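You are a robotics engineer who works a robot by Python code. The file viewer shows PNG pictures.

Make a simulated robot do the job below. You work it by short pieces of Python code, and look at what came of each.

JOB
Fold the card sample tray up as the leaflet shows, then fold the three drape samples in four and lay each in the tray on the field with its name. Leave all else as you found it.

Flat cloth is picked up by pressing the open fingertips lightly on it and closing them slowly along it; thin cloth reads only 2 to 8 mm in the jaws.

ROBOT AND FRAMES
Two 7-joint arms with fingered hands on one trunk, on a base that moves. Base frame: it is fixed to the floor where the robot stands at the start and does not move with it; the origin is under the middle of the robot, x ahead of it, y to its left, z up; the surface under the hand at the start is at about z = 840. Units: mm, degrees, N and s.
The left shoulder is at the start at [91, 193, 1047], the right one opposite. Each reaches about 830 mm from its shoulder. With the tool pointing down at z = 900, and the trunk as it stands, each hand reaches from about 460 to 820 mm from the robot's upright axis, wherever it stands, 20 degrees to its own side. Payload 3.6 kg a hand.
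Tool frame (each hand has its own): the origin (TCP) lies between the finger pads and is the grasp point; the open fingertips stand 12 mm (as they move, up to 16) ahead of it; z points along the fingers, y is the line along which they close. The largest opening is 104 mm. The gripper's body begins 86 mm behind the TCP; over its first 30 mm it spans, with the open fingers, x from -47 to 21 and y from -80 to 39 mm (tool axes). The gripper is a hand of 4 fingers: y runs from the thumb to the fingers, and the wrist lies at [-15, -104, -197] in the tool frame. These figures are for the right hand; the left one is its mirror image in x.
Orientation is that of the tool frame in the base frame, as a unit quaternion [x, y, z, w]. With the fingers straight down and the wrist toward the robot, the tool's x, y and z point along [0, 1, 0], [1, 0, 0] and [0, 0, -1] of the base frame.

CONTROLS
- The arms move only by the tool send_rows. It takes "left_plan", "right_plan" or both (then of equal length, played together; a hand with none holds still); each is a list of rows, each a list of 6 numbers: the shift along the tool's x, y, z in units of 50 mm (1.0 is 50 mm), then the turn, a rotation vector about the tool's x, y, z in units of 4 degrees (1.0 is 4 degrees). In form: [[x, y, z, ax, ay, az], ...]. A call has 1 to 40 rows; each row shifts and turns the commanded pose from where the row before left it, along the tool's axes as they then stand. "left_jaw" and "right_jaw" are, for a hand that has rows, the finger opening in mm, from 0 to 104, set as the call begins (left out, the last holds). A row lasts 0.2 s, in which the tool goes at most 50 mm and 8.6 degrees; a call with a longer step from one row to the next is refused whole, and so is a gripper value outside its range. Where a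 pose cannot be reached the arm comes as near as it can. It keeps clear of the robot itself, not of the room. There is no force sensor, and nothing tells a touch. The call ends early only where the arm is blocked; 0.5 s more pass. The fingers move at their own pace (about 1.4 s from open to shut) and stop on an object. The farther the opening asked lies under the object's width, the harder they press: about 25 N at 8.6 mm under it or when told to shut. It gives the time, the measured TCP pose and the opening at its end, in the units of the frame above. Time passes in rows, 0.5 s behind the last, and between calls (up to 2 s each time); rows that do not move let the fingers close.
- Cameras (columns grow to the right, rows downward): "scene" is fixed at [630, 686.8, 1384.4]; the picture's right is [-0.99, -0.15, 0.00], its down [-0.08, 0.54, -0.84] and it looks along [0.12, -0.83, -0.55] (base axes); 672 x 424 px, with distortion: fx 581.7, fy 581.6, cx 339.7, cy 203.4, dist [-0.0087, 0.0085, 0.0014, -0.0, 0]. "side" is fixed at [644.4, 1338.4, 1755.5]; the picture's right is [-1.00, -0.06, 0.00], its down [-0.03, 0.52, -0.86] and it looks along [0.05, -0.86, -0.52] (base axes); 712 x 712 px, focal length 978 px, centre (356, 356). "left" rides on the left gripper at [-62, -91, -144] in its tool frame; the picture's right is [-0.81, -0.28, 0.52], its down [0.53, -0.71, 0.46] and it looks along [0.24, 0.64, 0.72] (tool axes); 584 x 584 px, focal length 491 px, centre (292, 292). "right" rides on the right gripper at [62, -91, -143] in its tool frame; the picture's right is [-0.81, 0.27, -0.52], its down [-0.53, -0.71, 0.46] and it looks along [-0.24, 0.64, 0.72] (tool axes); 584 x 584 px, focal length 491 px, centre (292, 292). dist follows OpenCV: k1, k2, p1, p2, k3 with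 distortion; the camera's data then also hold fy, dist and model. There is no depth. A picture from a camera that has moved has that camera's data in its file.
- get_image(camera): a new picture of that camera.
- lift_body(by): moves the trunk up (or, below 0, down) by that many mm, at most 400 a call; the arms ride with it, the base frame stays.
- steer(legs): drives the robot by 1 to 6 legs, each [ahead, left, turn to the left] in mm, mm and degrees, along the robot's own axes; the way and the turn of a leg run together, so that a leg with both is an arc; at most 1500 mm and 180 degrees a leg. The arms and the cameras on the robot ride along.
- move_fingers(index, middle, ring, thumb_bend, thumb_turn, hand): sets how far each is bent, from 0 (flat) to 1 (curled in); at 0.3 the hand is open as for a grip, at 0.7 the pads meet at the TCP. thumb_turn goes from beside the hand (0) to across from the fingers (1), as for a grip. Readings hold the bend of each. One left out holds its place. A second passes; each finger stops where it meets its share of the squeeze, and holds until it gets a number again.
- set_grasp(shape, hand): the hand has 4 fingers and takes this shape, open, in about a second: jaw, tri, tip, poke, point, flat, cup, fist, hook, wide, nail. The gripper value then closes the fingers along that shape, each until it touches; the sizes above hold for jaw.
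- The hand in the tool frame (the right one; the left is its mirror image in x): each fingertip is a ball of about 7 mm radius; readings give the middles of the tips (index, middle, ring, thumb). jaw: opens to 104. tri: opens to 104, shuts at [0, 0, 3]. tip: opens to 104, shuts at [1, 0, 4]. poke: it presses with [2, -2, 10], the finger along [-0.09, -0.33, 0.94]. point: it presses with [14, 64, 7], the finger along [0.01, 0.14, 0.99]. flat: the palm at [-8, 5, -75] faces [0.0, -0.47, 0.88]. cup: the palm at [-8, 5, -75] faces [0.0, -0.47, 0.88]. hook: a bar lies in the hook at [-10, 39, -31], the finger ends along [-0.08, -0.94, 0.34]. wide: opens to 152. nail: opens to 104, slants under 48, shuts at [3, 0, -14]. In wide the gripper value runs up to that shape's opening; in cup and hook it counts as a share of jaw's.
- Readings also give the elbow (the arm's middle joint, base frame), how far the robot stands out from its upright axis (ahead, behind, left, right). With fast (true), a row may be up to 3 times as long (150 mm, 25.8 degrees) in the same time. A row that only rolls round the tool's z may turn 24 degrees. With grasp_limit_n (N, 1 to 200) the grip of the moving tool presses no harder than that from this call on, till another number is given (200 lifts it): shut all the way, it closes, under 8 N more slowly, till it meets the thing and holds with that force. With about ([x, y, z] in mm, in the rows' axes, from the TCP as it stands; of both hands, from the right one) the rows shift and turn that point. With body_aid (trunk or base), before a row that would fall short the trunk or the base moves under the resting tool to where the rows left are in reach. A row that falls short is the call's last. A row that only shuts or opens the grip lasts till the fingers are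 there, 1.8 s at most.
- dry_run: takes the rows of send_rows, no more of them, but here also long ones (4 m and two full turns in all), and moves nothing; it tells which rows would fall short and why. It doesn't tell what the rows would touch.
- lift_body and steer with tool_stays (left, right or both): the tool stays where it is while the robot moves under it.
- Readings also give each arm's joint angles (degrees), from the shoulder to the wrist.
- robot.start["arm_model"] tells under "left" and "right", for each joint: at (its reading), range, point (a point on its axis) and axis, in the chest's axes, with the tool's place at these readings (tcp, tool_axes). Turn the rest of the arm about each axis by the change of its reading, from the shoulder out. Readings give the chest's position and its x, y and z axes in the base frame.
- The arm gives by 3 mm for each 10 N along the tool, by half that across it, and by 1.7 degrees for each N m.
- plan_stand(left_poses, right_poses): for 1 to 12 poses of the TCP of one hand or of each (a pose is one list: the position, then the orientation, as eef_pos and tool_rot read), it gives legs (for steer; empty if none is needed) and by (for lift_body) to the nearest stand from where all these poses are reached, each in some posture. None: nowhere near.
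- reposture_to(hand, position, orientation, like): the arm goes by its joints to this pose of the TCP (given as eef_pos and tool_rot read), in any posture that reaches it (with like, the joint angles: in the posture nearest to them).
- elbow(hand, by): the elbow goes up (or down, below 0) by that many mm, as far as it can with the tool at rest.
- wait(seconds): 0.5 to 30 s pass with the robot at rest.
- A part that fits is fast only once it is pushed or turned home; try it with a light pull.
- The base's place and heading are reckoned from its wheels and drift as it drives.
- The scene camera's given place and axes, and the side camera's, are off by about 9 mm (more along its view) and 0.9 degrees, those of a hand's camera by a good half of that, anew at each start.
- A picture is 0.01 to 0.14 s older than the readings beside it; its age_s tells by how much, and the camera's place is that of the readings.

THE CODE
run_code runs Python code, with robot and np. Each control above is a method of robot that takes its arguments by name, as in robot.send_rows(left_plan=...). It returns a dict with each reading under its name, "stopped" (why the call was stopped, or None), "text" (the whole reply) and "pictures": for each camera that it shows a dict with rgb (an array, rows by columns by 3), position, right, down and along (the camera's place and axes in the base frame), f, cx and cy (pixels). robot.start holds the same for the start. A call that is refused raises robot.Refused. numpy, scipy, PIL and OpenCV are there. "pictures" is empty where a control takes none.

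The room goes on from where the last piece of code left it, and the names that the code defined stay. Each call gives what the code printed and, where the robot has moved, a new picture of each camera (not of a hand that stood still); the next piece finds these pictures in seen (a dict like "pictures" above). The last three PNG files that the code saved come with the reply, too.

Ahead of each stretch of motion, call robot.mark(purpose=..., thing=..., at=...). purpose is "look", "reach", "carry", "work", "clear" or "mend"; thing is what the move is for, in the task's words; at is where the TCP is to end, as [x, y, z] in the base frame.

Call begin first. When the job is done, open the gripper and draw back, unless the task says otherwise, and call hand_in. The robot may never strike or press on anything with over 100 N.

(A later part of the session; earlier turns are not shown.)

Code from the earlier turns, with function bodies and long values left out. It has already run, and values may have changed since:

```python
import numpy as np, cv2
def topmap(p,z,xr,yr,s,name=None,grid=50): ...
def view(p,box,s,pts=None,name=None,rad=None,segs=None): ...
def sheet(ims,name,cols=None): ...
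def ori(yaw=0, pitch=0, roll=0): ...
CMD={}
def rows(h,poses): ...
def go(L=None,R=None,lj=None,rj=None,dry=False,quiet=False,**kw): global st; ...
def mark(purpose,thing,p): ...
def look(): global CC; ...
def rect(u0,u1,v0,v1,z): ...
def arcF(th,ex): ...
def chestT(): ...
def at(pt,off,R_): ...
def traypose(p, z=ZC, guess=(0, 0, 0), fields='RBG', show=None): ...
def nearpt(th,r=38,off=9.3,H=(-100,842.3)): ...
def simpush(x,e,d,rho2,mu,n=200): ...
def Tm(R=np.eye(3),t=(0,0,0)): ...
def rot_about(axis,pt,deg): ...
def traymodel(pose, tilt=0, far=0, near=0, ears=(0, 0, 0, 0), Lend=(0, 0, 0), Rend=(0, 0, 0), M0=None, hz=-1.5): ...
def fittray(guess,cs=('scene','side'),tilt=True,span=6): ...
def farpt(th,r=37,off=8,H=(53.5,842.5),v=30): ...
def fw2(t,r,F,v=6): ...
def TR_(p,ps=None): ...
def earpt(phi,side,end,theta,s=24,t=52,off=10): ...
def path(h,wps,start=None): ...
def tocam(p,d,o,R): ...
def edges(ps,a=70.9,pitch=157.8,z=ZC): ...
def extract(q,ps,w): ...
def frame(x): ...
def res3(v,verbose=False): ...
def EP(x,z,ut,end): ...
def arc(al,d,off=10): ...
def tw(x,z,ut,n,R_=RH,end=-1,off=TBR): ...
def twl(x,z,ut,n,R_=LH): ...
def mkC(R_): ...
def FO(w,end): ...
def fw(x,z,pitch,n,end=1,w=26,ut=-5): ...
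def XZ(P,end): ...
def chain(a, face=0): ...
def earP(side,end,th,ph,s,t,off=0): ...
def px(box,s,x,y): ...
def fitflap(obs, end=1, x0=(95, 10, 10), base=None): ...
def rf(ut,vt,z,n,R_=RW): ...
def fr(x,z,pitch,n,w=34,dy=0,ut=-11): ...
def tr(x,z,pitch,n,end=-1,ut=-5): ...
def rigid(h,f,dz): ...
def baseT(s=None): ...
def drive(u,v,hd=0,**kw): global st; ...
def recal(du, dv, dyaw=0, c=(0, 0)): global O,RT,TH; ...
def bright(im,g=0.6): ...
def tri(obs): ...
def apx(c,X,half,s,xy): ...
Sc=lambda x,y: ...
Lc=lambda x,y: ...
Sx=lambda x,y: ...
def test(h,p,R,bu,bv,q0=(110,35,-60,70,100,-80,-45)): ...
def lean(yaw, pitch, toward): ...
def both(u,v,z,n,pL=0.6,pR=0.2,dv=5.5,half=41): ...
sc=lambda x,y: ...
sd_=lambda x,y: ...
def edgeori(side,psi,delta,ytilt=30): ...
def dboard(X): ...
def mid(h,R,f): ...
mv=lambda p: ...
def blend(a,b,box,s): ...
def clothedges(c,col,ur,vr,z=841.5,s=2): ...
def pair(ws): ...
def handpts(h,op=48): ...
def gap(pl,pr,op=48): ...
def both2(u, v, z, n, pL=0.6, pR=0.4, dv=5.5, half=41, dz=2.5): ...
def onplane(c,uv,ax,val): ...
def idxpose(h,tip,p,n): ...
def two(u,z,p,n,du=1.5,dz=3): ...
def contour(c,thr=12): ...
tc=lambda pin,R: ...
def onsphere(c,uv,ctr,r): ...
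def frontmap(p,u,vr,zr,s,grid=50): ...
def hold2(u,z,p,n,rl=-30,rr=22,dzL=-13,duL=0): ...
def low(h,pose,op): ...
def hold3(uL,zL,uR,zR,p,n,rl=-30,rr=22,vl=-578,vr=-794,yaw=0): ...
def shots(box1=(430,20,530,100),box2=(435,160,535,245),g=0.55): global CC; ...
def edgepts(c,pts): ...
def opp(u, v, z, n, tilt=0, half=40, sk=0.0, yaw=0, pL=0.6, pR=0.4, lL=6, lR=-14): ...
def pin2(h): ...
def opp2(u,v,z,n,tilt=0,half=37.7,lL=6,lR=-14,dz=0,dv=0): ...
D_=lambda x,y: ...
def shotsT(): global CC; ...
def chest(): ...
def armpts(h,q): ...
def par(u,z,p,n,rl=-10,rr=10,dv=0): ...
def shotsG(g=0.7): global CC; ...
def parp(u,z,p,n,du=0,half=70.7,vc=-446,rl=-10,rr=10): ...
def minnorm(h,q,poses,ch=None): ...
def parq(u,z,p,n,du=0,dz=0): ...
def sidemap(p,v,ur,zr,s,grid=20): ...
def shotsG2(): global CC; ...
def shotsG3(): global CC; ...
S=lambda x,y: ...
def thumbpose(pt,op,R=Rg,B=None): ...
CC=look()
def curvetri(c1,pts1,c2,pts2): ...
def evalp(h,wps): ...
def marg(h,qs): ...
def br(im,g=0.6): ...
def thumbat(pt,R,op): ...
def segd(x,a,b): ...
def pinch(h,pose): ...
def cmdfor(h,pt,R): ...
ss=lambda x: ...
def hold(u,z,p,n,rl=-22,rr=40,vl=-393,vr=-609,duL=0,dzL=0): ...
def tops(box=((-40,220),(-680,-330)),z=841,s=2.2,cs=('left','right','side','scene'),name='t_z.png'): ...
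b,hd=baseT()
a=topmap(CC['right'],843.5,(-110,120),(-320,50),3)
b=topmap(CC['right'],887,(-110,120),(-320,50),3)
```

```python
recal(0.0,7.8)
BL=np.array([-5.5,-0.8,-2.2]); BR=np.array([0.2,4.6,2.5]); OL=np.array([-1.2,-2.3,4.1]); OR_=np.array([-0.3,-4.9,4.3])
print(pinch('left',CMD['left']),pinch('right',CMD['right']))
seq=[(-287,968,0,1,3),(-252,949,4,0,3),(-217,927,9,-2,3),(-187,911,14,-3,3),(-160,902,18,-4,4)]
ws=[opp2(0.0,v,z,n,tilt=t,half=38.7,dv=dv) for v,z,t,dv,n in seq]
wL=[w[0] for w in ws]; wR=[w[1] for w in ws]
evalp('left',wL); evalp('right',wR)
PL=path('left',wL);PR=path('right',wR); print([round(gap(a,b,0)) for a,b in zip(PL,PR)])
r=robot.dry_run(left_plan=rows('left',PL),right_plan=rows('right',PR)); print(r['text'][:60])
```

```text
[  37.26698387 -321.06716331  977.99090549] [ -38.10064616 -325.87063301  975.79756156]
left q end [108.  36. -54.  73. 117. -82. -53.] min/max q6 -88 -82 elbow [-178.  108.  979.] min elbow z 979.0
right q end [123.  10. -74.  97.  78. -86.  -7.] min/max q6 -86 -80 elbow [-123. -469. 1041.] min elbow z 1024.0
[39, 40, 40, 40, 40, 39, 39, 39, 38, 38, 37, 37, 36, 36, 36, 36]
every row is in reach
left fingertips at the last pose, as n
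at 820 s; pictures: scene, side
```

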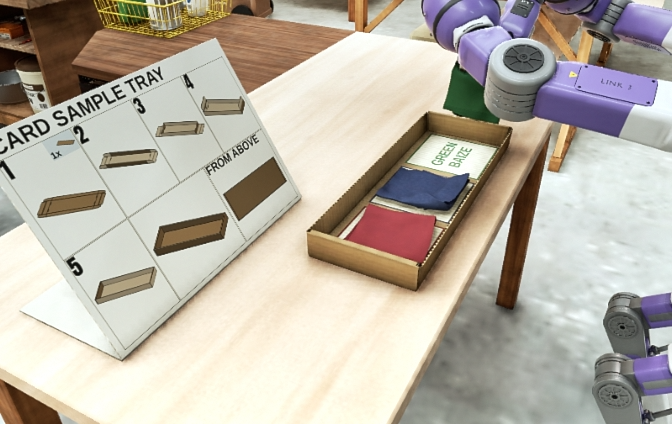

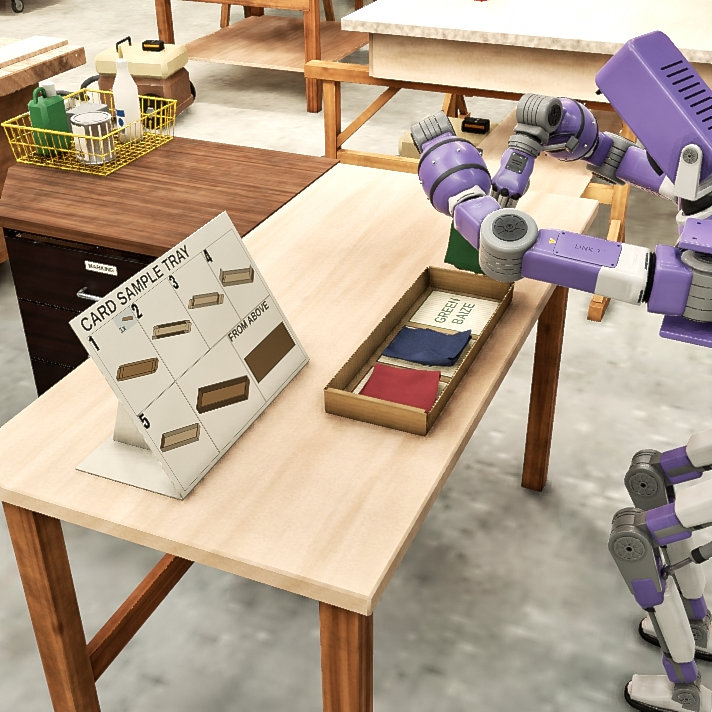

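```python
mark('carry','green sample onto the GREEN BAIZE field',wR[-1][0])
go(wL,wR)
look()
tops(box=((-110,120),(-320,-40)),z=846,s=2.7)
```

```text
t 824.1 stopped None
left pos [  41.1 -162.7  906.9] err [-4.8 -0.5 -1.8] rot err [ 0.2 -0.4 -0.2] open 0.1 q [106.7, 37.2, -53.9, 75.8, 116.5, -81.3, -52.6]
   tips [[39.2, -169.3, 904.4], [54.7, -142.7, 960.5], [71.7, -139.4, 966.8], [38.4, -155.9, 900.8]] tool [[-1.6, 5.5, 4.5], [8.3, -2.5, -58.1], [24.6, -3.3, -66.7], [-2.1, -8.4, 4.0]]
right pos [ -42.  -153.3  905.2] err [-2.1  3.3  3.3] rot err [0.1 0.3 0.4] open 0.0 q [123.5, 9.5, -73.9, 96.7, 78.0, -85.9, -7.1]
   tips [[-49.5, -152.3, 899.0], [-46.5, -137.1, 960.9], [-32.4, -136.5, 972.6], [-38.6, -163.1, 905.2]] tool [[8.8, 2.3, 3.7], [-8.8, -1.7, -57.5], [-25.3, -3.8, -65.3], [-3.2, -9.1, 3.8]]
>> left joints allow a turn about the tool's z of: [50.0, -60.0]
>> right joints allow a turn about the tool's z of: [130.0, -90.0]
at 824 s; pictures: scene, right, left, side, t_z.png
```

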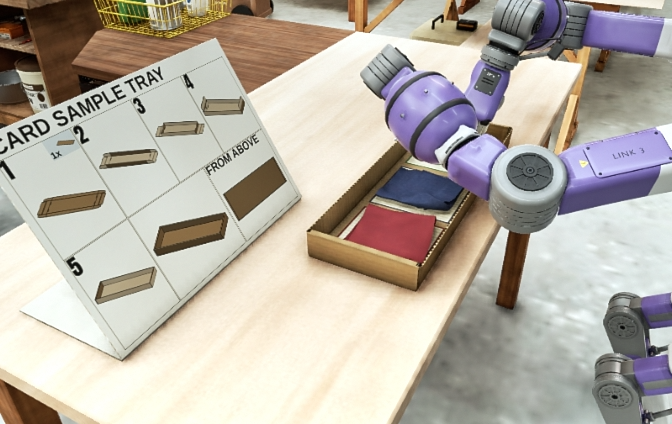

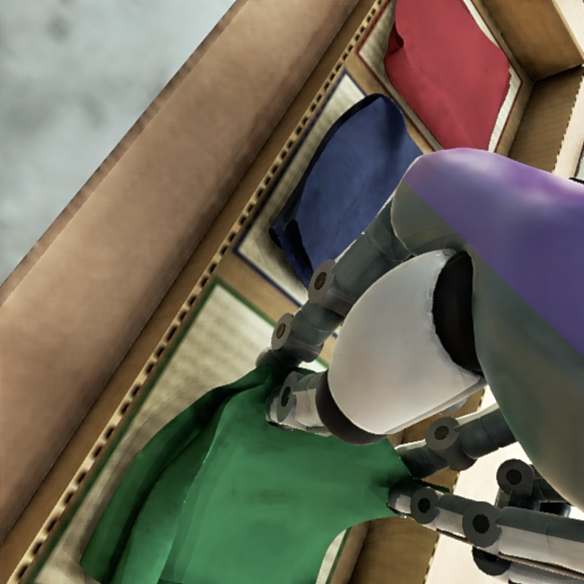

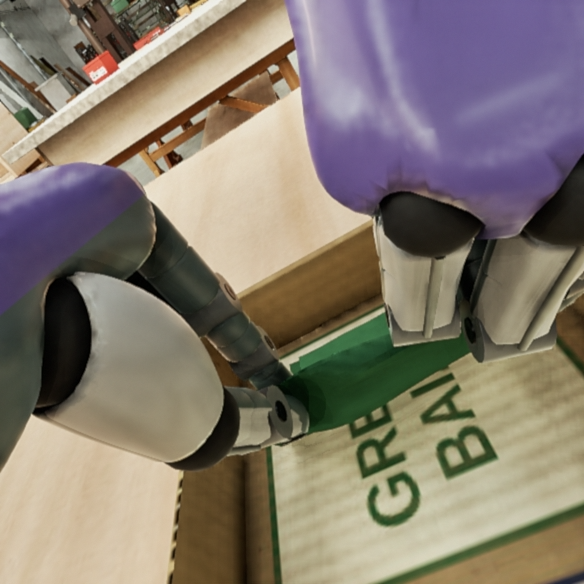

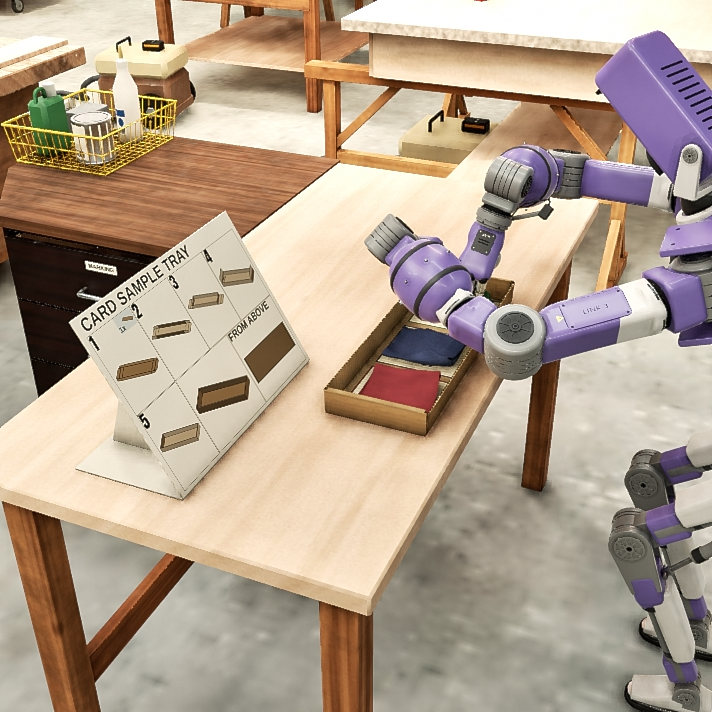

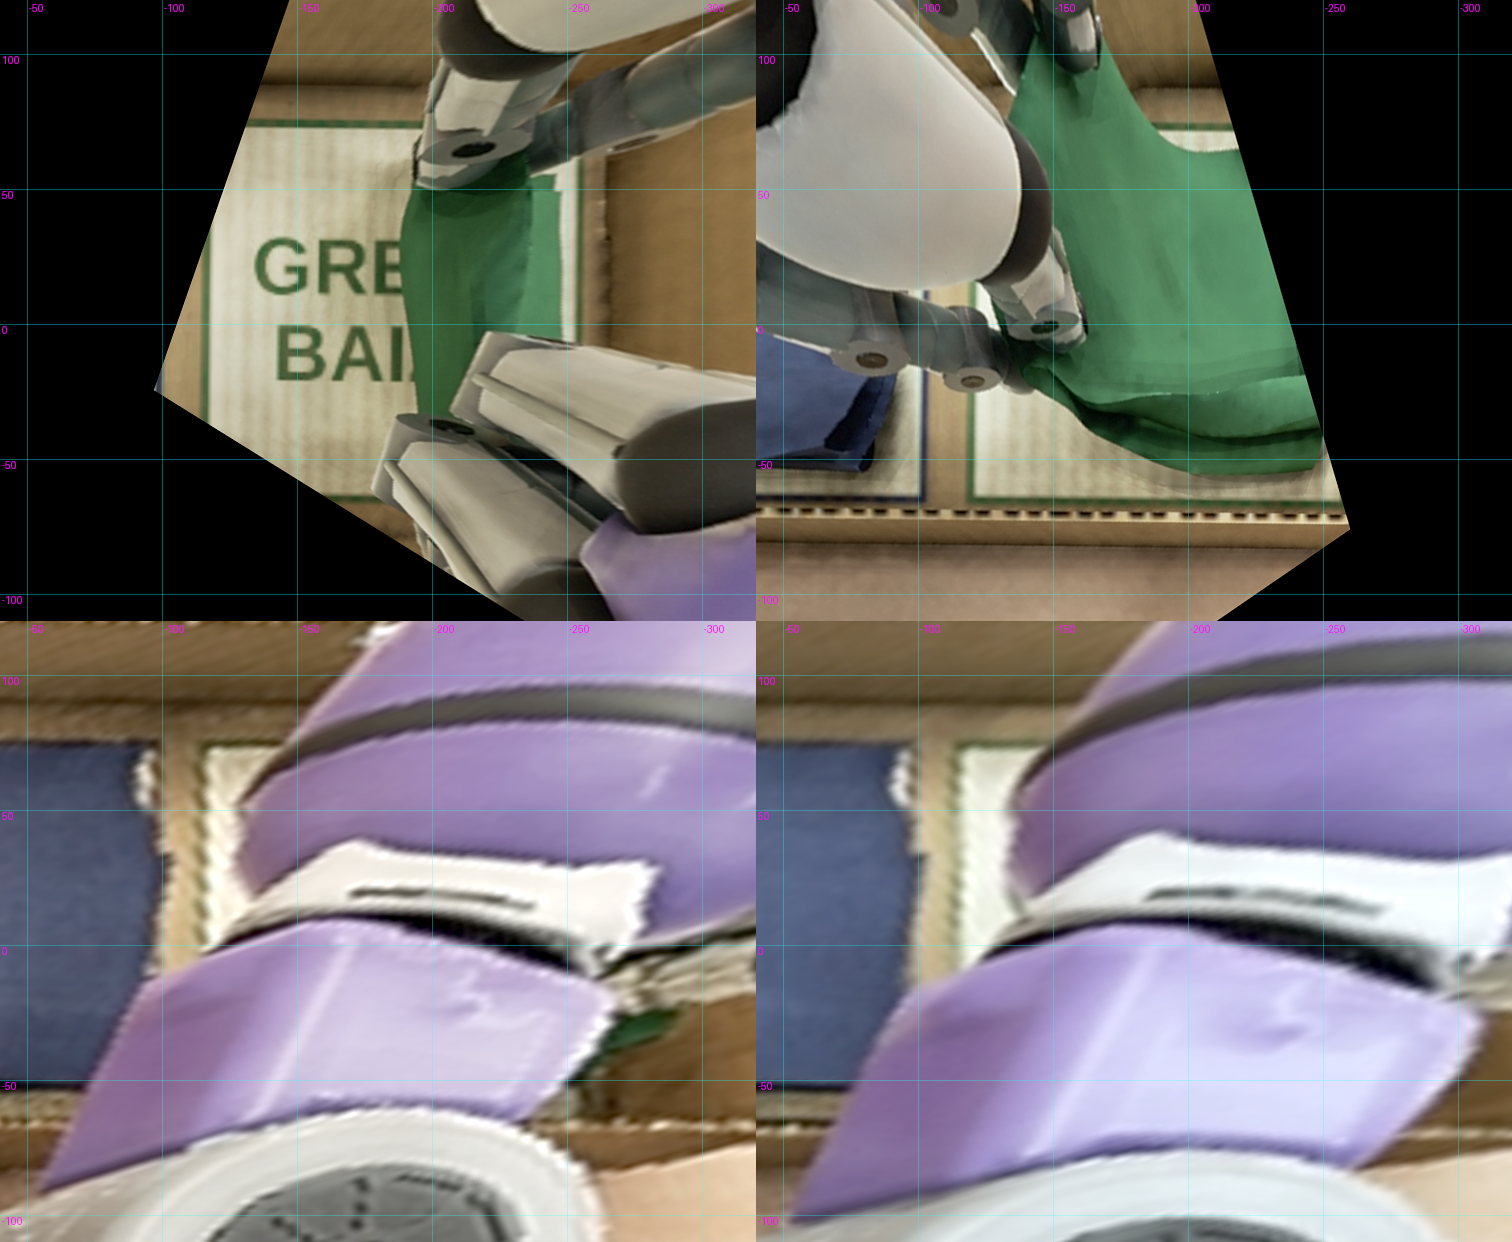

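```python
BL=np.array([-4.8,-0.5,-1.8]); BR=np.array([-2.1,3.3,3.3])
seq=[(-153,885,22,-4,3),(-148,869,25,-4,4)]
ws=[opp2(0.5,v,z,n,tilt=t,half=38.2,dv=dv) for v,z,t,dv,n in seq]
wL=[w[0] for w in ws]; wR=[w[1] for w in ws]
evalp('left',wL); evalp('right',wR)
PL=path('left',wL);PR=path('right',wR); print([round(gap(a,b,0)) for a,b in zip(PL,PR)],low('left',PL[-1],26),low('right',PR[-1],26))
r=robot.dry_run(left_plan=rows('left',PL),right_plan=rows('right',PR)); print(r['text'][:60])
if 'every row' in r['text']:
    mark('carry','green sample onto the GREEN BAIZE field',wR[-1][0])
    go(wL,wR)
    look()
    tops(box=((-110,120),(-320,-40)),z=846,s=2.7,cs=('left','right'))
```

```text
left q end [100.  39. -51.  73. 121. -79. -61.] min/max q6 -81 -79 elbow [-194.  119.  951.] min elbow z 951.0
right q end [123.   4. -80.  91.  74. -87.  -6.] min/max q6 -87 -86 elbow [-121. -435. 1037.] min elbow z 1037.0
[34, 32, 30, 30, 30, 29, 29] (854.3, array([ -0., -20.,   3.,  10.])) (846.6, array([ 0., 20.,  4.,  9.]))
every row is in reach
left fingertips at the last pose, as n
t 825.9 stopped None
left pos [  40.4 -148.5  872.5] err [-4.8  1.3 -2.8] rot err [-0.1 -0.7 -0.1] open 0.1 q [98.5, 39.2, -49.9, 74.7, 120.2, -78.5, -60.6]
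   tips [[38.6, -155.4, 870.9], [53.5, -121.8, 923.2], [70.4, -117.5, 929.1], [37.7, -142.6, 865.6]] tool [[-1.6, 5.5, 4.5], [8.3, -2.5, -58.1], [24.6, -3.3, -66.7], [-2.1, -8.4, 4.0]]
right pos [ -38.3 -139.8  870.5] err [-1.9  3.2  3.1] rot err [0.5 0.2 0.6] open 0.0 q [122.7, 3.6, -78.9, 90.8, 74.6, -87.5, -6.3]
   tips [[-45.8, -139.3, 864.2], [-42.6, -117.4, 924.0], [-28.5, -115.9, 935.7], [-35.1, -149.5, 871.8]] tool [[8.8, 2.3, 3.7], [-8.8, -1.7, -57.5], [-25.3, -3.8, -65.3], [-3.3, -9.0, 3.6]]
>> left joints allow a turn about the tool's z of: [60.0, -60.0]
>> right joints allow a turn about the tool's z of: [110.0, -70.0]
at 826 s; pictures: scene, right, left, side, t_z.png
```

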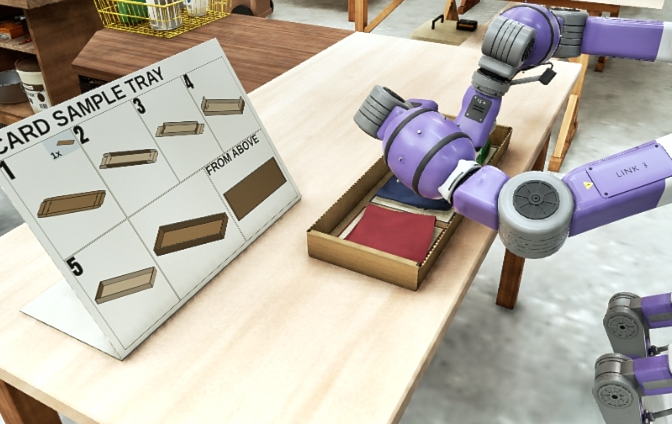

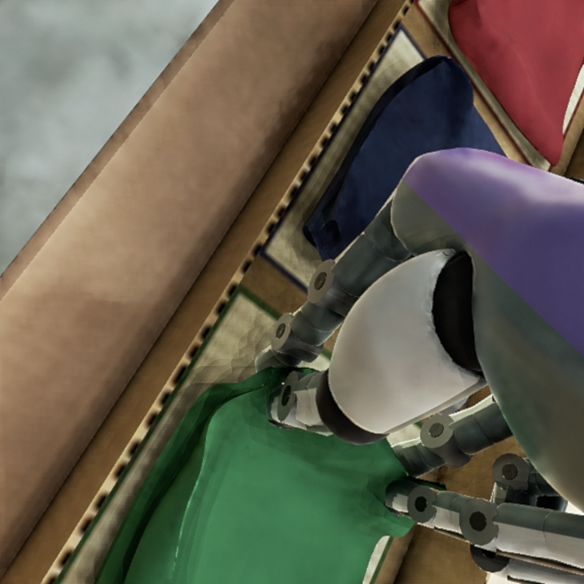

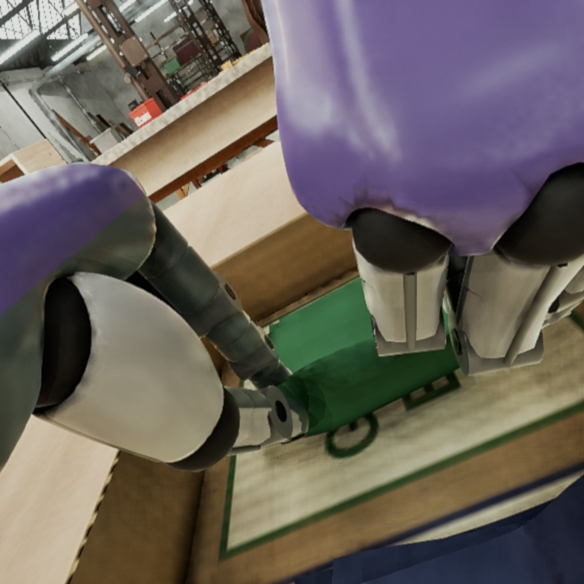

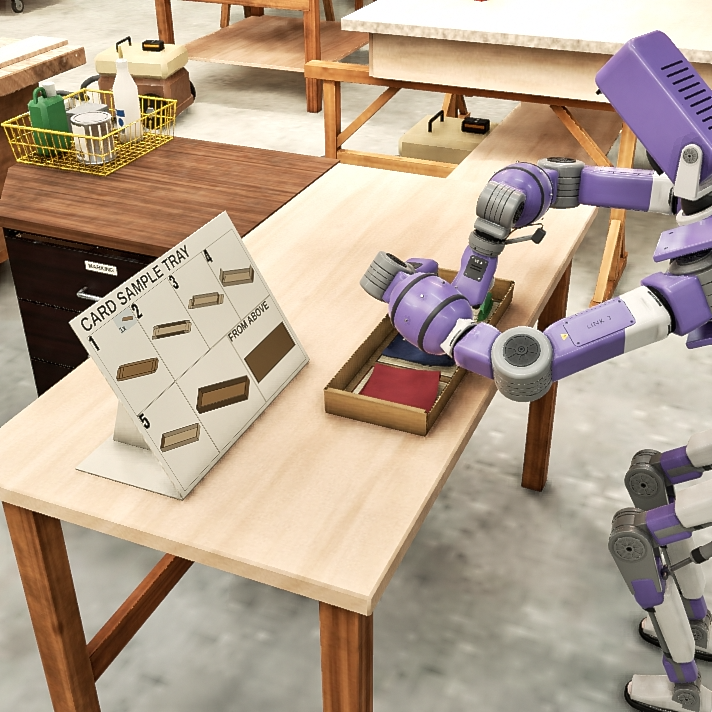

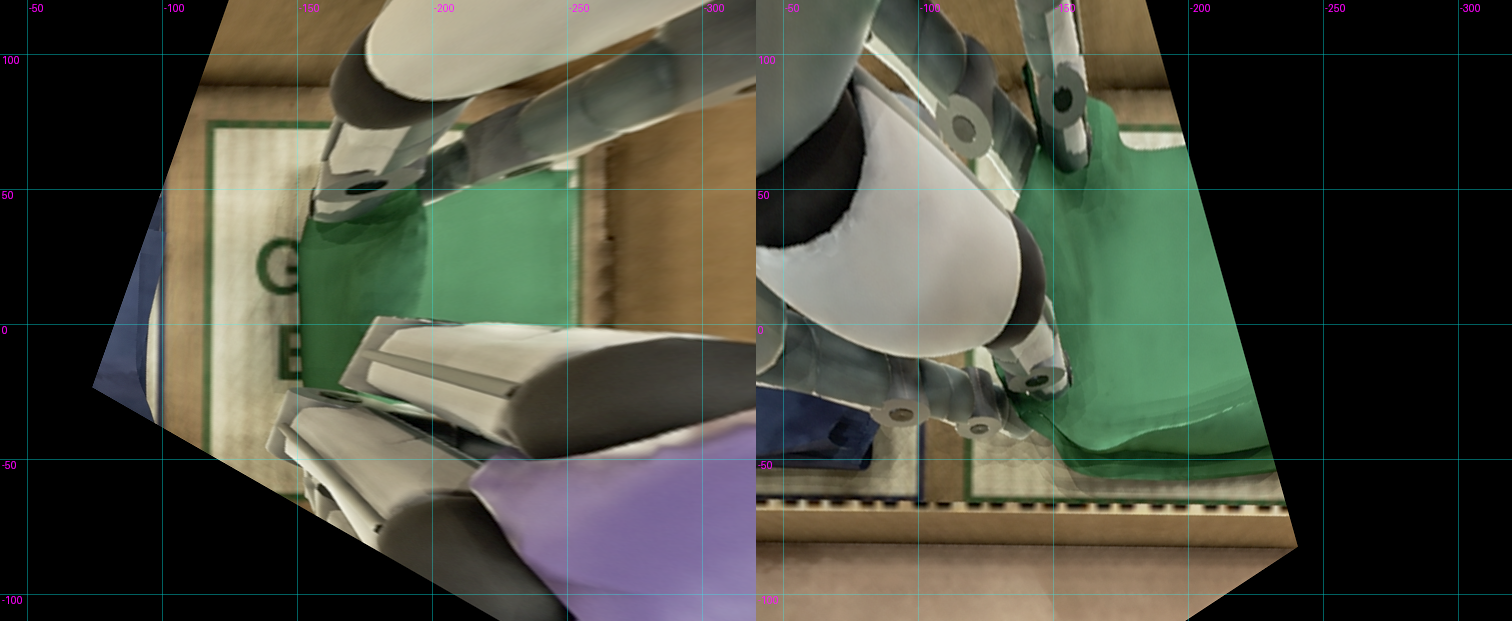

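```python
seq=[(-136,870,22,-4,4),(-133,880,21,-4,2),(-130,915,16,-4,4)]
ws=[opp2(0.5,v,z,n,tilt=t,half=38.5,dv=dv) for v,z,t,dv,n in seq]
wL=[w[0] for w in ws]; wR=[w[1] for w in ws]
PL=path('left',wL);PR=path('right',wR); print([round(gap(a,b,28)) for a,b in zip(PL,PR)],min(low('left',p,28)[0] for p in PL),min(low('right',p,28)[0] for p in PR))
r=robot.dry_run(left_plan=rows('left',PL),right_plan=rows('right',PR)); print(r['text'][:60])
if 'every row' in r['text']:
    mark('clear','green sample',wR[-1][0])
    go(wL,wR,lj=28,rj=28)
    look()
    tops(box=((-110,120),(-320,-40)),z=846,s=2.7,cs=('left','right'))
```

```text
[29, 29, 30, 30, 30, 31, 31, 31, 32, 32] 854.2 846.6
every row is in reach
left fingertips at the last pose, as n
t 828.4 stopped None
left pos [  40.5 -133.6  919.6] err [-5.  -1.  -1.6] rot err [-0.2 -0.5  0.1] open 27.6 q [107.6, 38.8, -51.6, 74.5, 115.9, -85.7, -52.7]
   tips [[40.6, -154.5, 921.1], [54.0, -116.9, 962.6], [70.4, -111.4, 969.6], [39.9, -113.7, 910.3]] tool [[-0.1, 20.5, 4.3], [9.3, -3.8, -47.0], [25.0, -6.8, -56.7], [0.3, -21.7, 3.4]]
right pos [ -39.4 -123.   916.4] err [-2.5  2.4  2.1] rot err [0.1 0.3 0.6] open 30.6 q [123.8, 4.8, -72.2, 91.7, 77.4, -85.6, -7.9]
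   tips [[-37.7, -103.8, 906.5], [-42.6, -112.2, 962.1], [-28.2, -114.2, 975.5], [-40.0, -144.8, 919.0]] tool [[0.5, 21.2, 4.4], [-7.8, -2.1, -46.4], [-25.0, -6.9, -55.0], [0.2, -21.7, 3.4]]
>> left joints allow a turn about the tool's z of: [50.0, -60.0]
>> right joints allow a turn about the tool's z of: [120.0, -70.0]
at 828 s; pictures: scene, right, left, side, t_z.png
```

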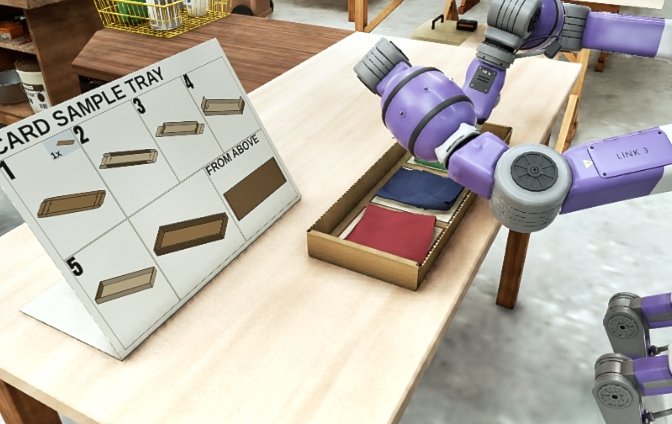

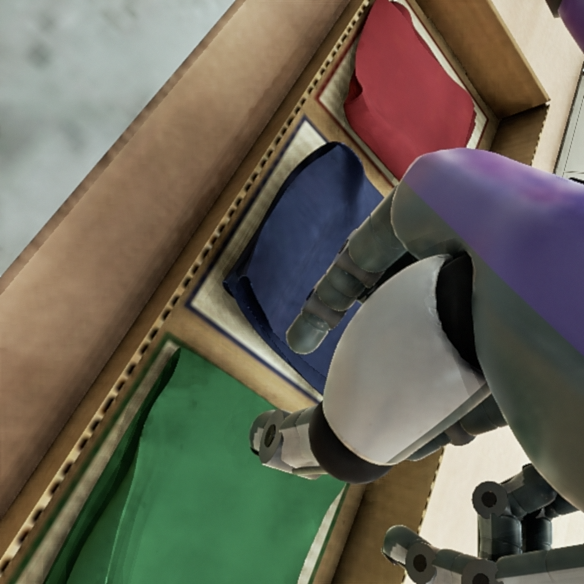

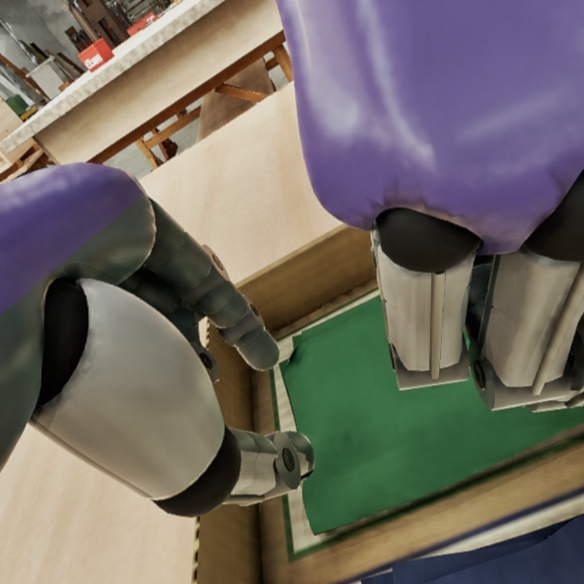

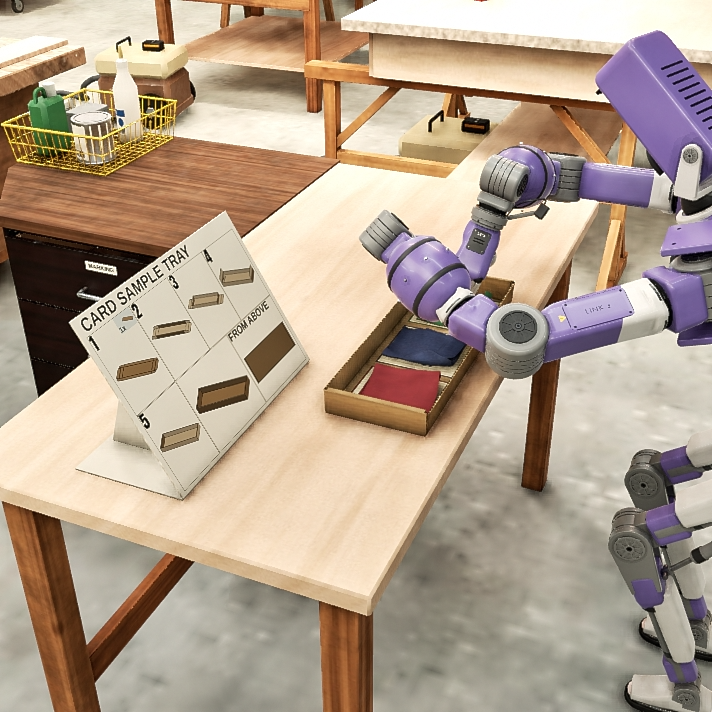

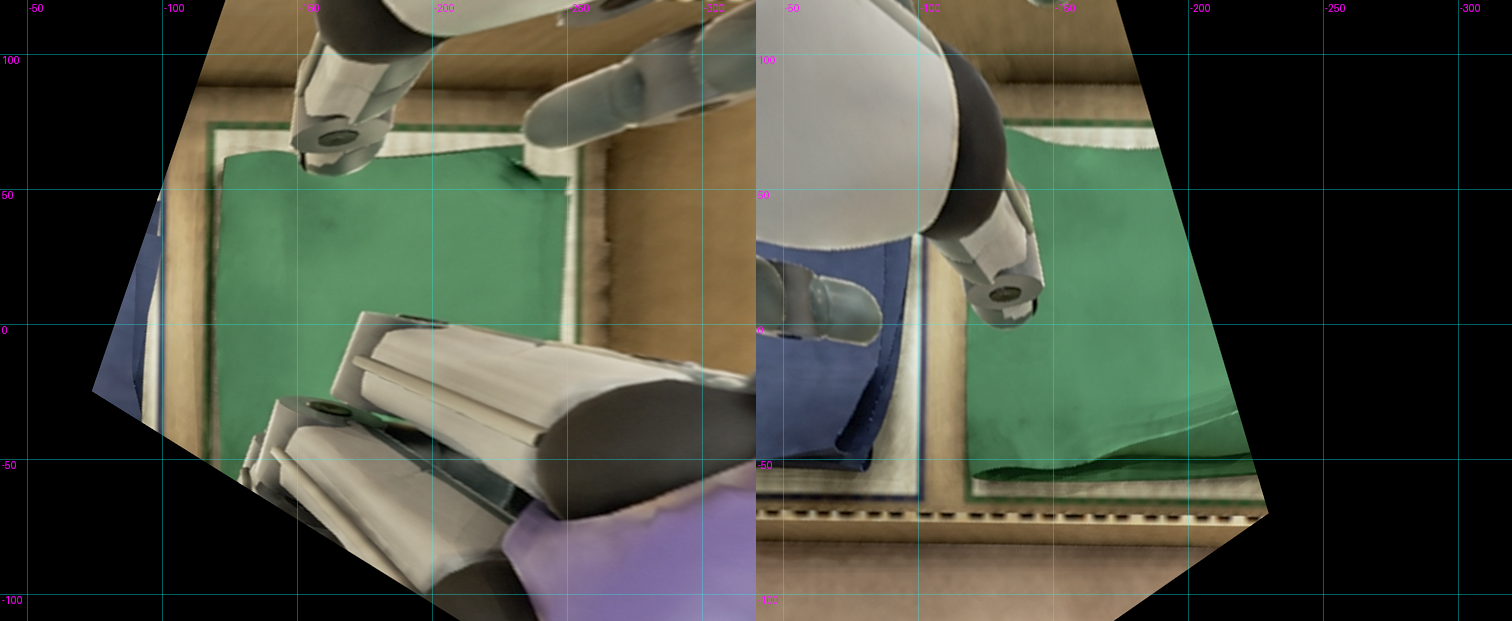

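```python
RLe=ori(-45,8,0); RRe=ori(65,5,0)
wL=[((42,-105,985),mid('left',RLe,0.2),3),((-75,10,1085),RLe,8)]
wR=[((-42,-160,985),mid('right',RRe,0.2),3),((-70,-335,1065),RRe,8)]
evalp('left',wL); evalp('right',wR)
PL=path('left',wL);PR=path('right',wR); print([round(gap(a,b,70)) for a,b in zip(PL,PR)])
r=robot.dry_run(left_plan=rows('left',PL),right_plan=rows('right',PR)); print(r['text'][:200])
```

```text
left q end [ 135.   62.  -53.  102.  106. -104.    2.] min/max q6 -104 -87 elbow [-275.  209. 1092.] min elbow z 998.0
right q end [128.  38. -49. 106. 102. -99.   7.] min/max q6 -99 -87 elbow [-177. -619. 1078.] min elbow z 1054.0
[35, 39, 38, 36, 42, 67, 95, 128, 165, 199, 228]
every row is in reach
left fingertips at the last pose, as now bent (base frame): [[562.0, -152.0, 1075.0], [562.0, -132.0, 1129.0], [575.0, -124.0, 1138.0], [544.0, -114.0, 1081.0]]
right fingertips
at 828 s; pictures: scene, side
```

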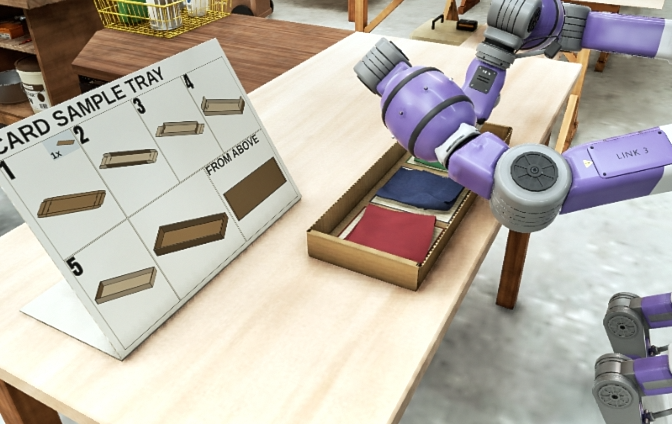

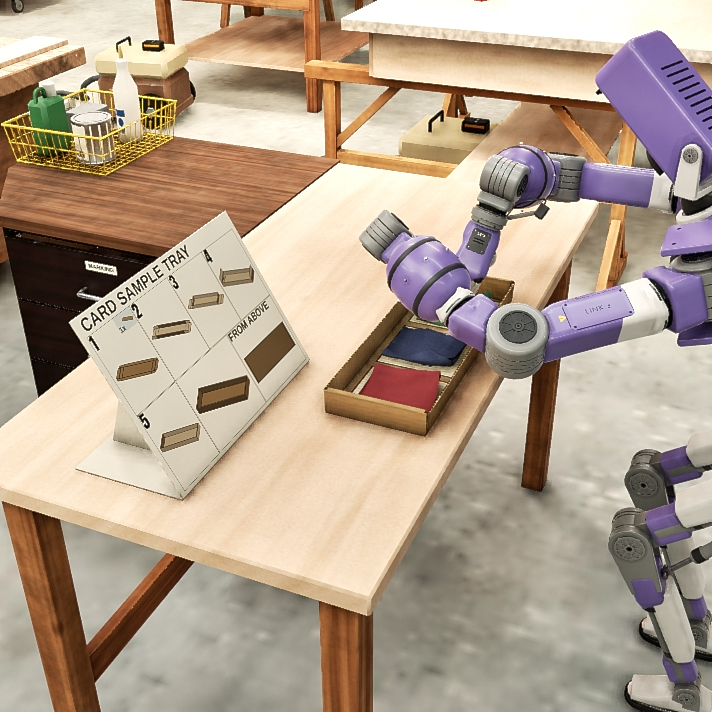

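```python
def vis(h,p,R,pts):
    s=1 if h=='right' else -1
    c=np.array(p)+R@np.array([62*s,-91,-143.5]); r=R@np.array([-0.81,0.275*s,-0.52*s]); d=R@np.array([-0.53*s,-0.71,0.46]); a=R@np.array([-0.24*s,0.64,0.72])
    X=np.array(pts)-c; return np.stack([292+491*(X@r)/(X@a),292+491*(X@d)/(X@a)],1).round().astype(int).tolist()
G=[(-60,-255,850),(70,-255,850),(-60,-120,850),(70,-120,850),(-60,190,850),(70,190,850)]
for p,R in (((-70,-335,1065),ori(65,5,0)),((0,-290,1050),ori(70,20,0)),((-10,-280,1040),ori(50,25,0)),((20,-300,1040),ori(85,20,0))): print('R',p,vis('right',p,R,G))
for p,R in (((-75,10,1085),ori(-45,8,0)),((-20,40,1070),ori(-55,20,0)),((20,60,1070),ori(-65,15,0))): print('L',p,vis('left',p,R,G))
```

```text
R (-70, -335, 1065) [[162, 355], [305, 370], [170, 210], [297, 241], [184, -13], [283, 33]]
R (0, -290, 1050) [[109, 329], [279, 360], [149, 158], [301, 205], [218, -139], [340, -73]]
R (-10, -280, 1040) [[121, 348], [296, 319], [93, 157], [268, 152], [35, -251], [209, -209]]
R (20, -300, 1040) [[111, 284], [271, 363], [195, 136], [331, 218], [329, -102], [429, -20]]
L (-75, 10, 1085) [[506, 146], [371, 145], [466, 288], [329, 265], [350, 702], [212, 604]]
L (-20, 40, 1070) [[480, 34], [330, 58], [472, 190], [316, 197], [449, 621], [277, 571]]
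L (20, 60, 1070) [[477, 38], [336, 84], [499, 176], [343, 210], [572, 631], [365, 606]]
at 828 s; pictures: none, as the robot has not moved
```

```python
RLe=ori(-50,14,0); RRe=ori(65,8,0)
wL=[((42,-105,985),mid('left',RLe,0.2),3),((-55,50,1085),RLe,8)]
wR=[((-42,-160,985),mid('right',RRe,0.2),3),((-50,-305,1055),RRe,8)]
print(vis('left',wL[-1][0],RLe,G),vis('right',wR[-1][0],RRe,G))
evalp('left',wL); evalp('right',wR)
PL=path('left',wL);PR=path('right',wR); print([round(gap(a,b,70)) for a,b in zip(PL,PR)])
r=robot.dry_run(left_plan=rows('left',PL),right_plan=rows('right',PR)); print(r['text'][:60])
if 'every row' in r['text']:
    mark('clear','green sample',wR[-1][0])
    go(wL,wR,lj=70,rj=70)
    look()
    tops(box=((-110,120),(-300,230)),z=848,s=1.6,cs=('left','right','side','scene'))
    br(view(CC['scene'],(300,100,520,300),5),0.8).save('s_z.png')
```

```text
[[489, 74], [352, 87], [466, 216], [324, 211], [399, 620], [247, 554]] [[144, 375], [300, 387], [158, 215], [295, 246], [179, -34], [287, 15]]
left q end [ 137.   59.  -56.   90.  104. -111.  -11.] min/max q6 -111 -87 elbow [-261.  198. 1099.] min elbow z 999.0
right q end [130.  32. -53. 100.  98. -99.   7.] min/max q6 -99 -87 elbow [-158. -588. 1084.] min elbow z 1055.0
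[35, 40, 38, 34, 39, 65, 95, 130, 167, 203, 232]
every row is in reach
left fingertips at the last pose, as n
t 831.1 stopped None
left pos [ -61.1   48.  1082.4] err [-6.1 -2.  -2.6] rot err [-0.3 -0.6  0.3] open 69.3 q [137.6, 61.1, -57.7, 92.6, 105.4, -109.1, -10.0]
   tips [[-34.6, 18.1, 1069.4], [-49.5, 48.4, 1129.1], [-38.0, 59.0, 1139.3], [-88.9, 80.2, 1089.6]] tool [[0.8, 41.8, 3.4], [9.3, -3.8, -47.0], [25.0, -6.8, -56.7], [-0.4, -43.1, 2.8]]
right pos [ -49.7 -302.3 1057.4] err [0.3 2.7 2.4] rot err [0.2 0.3 0.5] open 67.4 q [129.9, 31.6, -53.8, 99.3, 98.7, -98.2, 6.3]
   tips [[-32.9, -264.9, 1047.8], [-40.6, -301.7, 1103.6], [-26.3, -312.1, 1112.7], [-67.5, -341.4, 1060.1]] tool [[0.2, 41.9, 3.8], [-7.8, -2.1, -46.4], [-25.0, -6.9, -55.0], [0.0, -42.9, 3.3]]
>> left joints allow a turn about the tool's z of: [60.0, -80.0]
>> right joints allow a turn about the tool's z of: [120.0, -80.0]
at 831 s; pictures: scene, right, left, side, t_z.png, s_z.png
```

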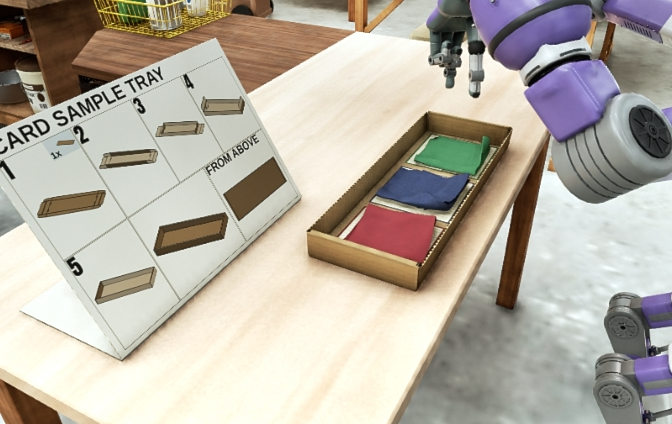

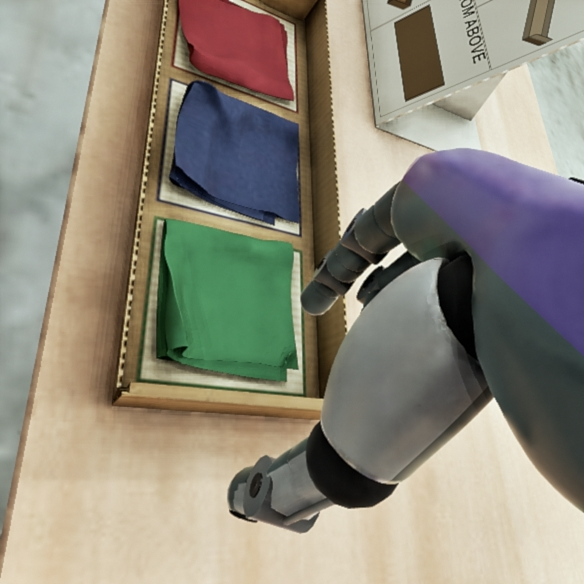

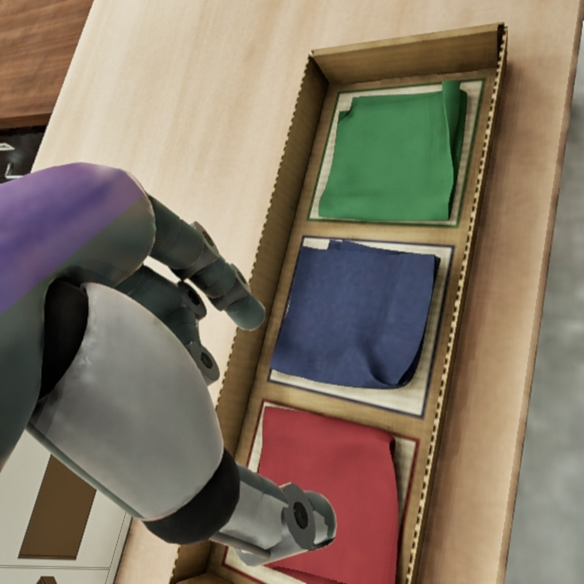

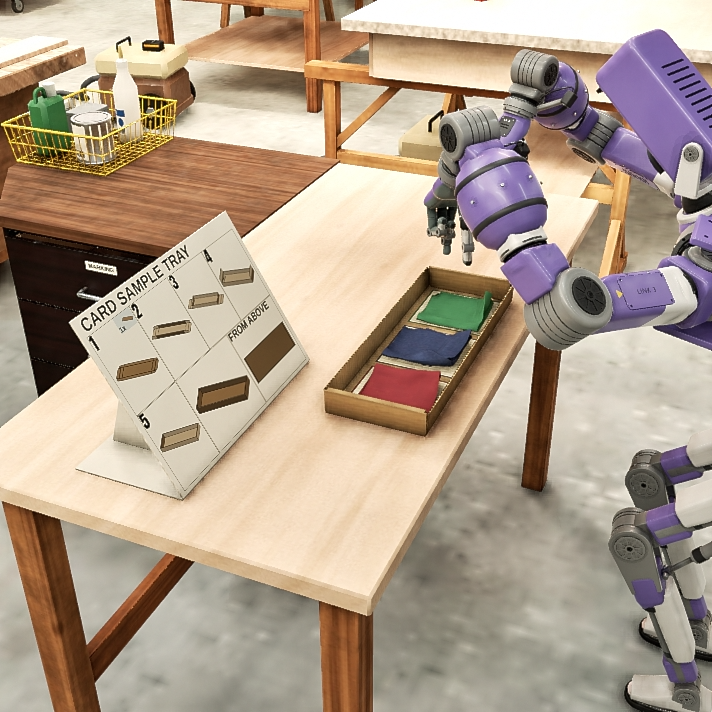

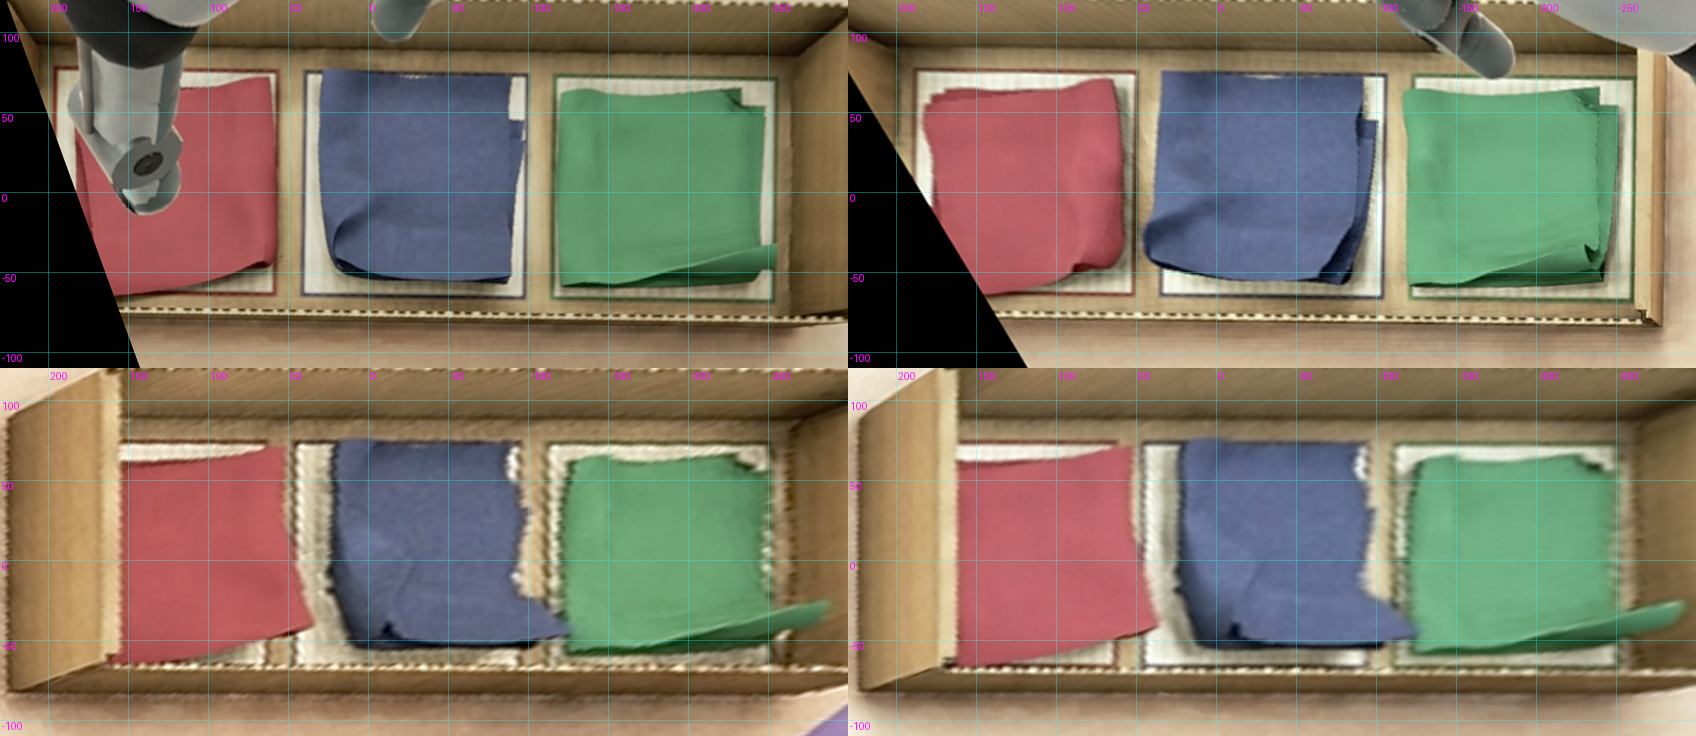

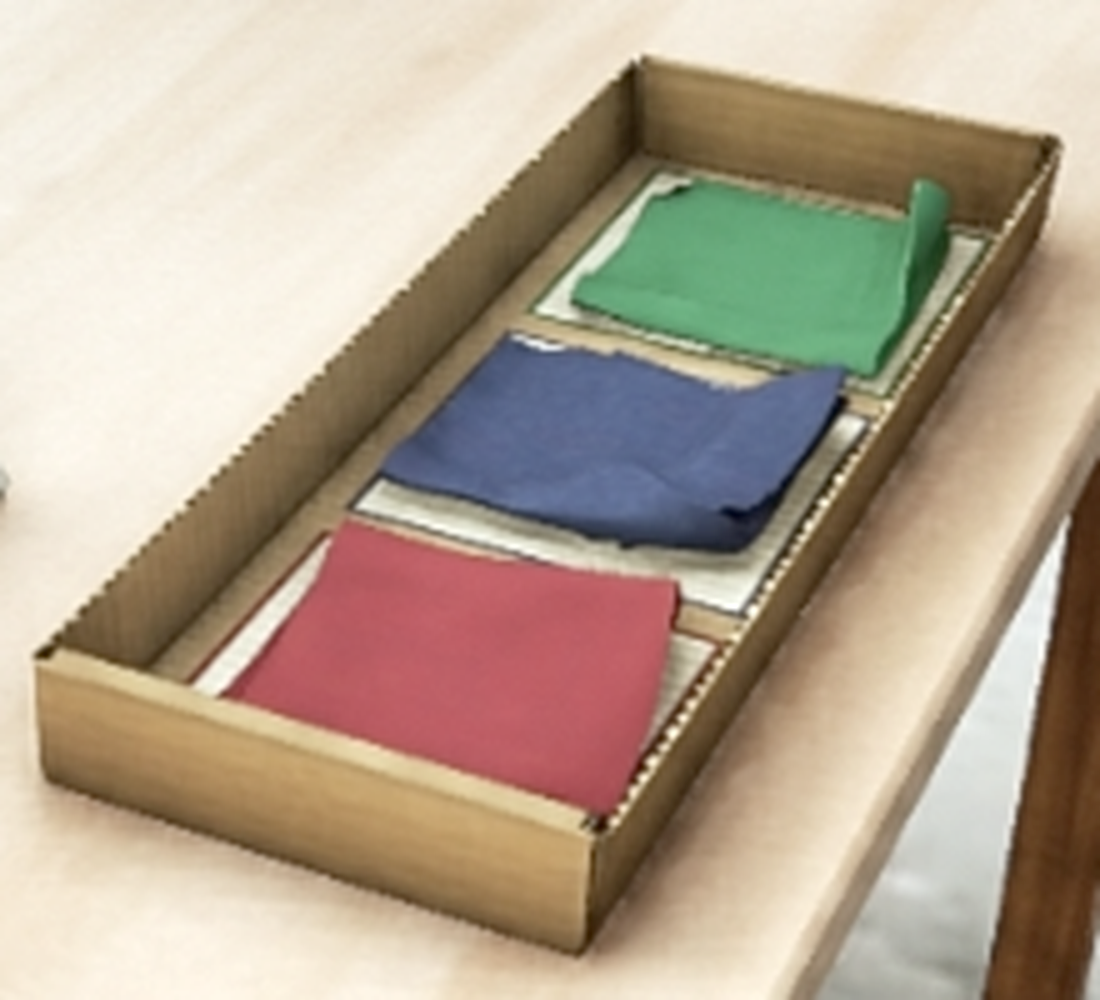

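```python
a=br(view(CC['right'],(140,200,320,400),4.5),0.7); b=br(view(CC['left'],(300,60,500,260),4.5),0.7)
sheet([a,b],'g_z.png')
a=br(view(CC['right'],(150,60,320,240),5),0.55); b=br(view(CC['left'],(260,225,460,405),5),0.55)
sheet([a,b],'b_z.png')
print('green loop top',tri([('scene',(485,136.3)),('side',(487.5,290.7)),('left',(451,80.5))]))
print('blue corner',tri([('scene',(468.3,173.5)),('side',(471,330.5)),('left',(435,255))]))
```

```text
green loop top (array([ -45. , -233.3,  876. ]), [1.1, 0.8, 3.7])
blue corner (array([-58.8, -80.3, 872.7]), [0.6, 0.5, 0.2])
at 831 s; pictures: g_z.png, b_z.png
```

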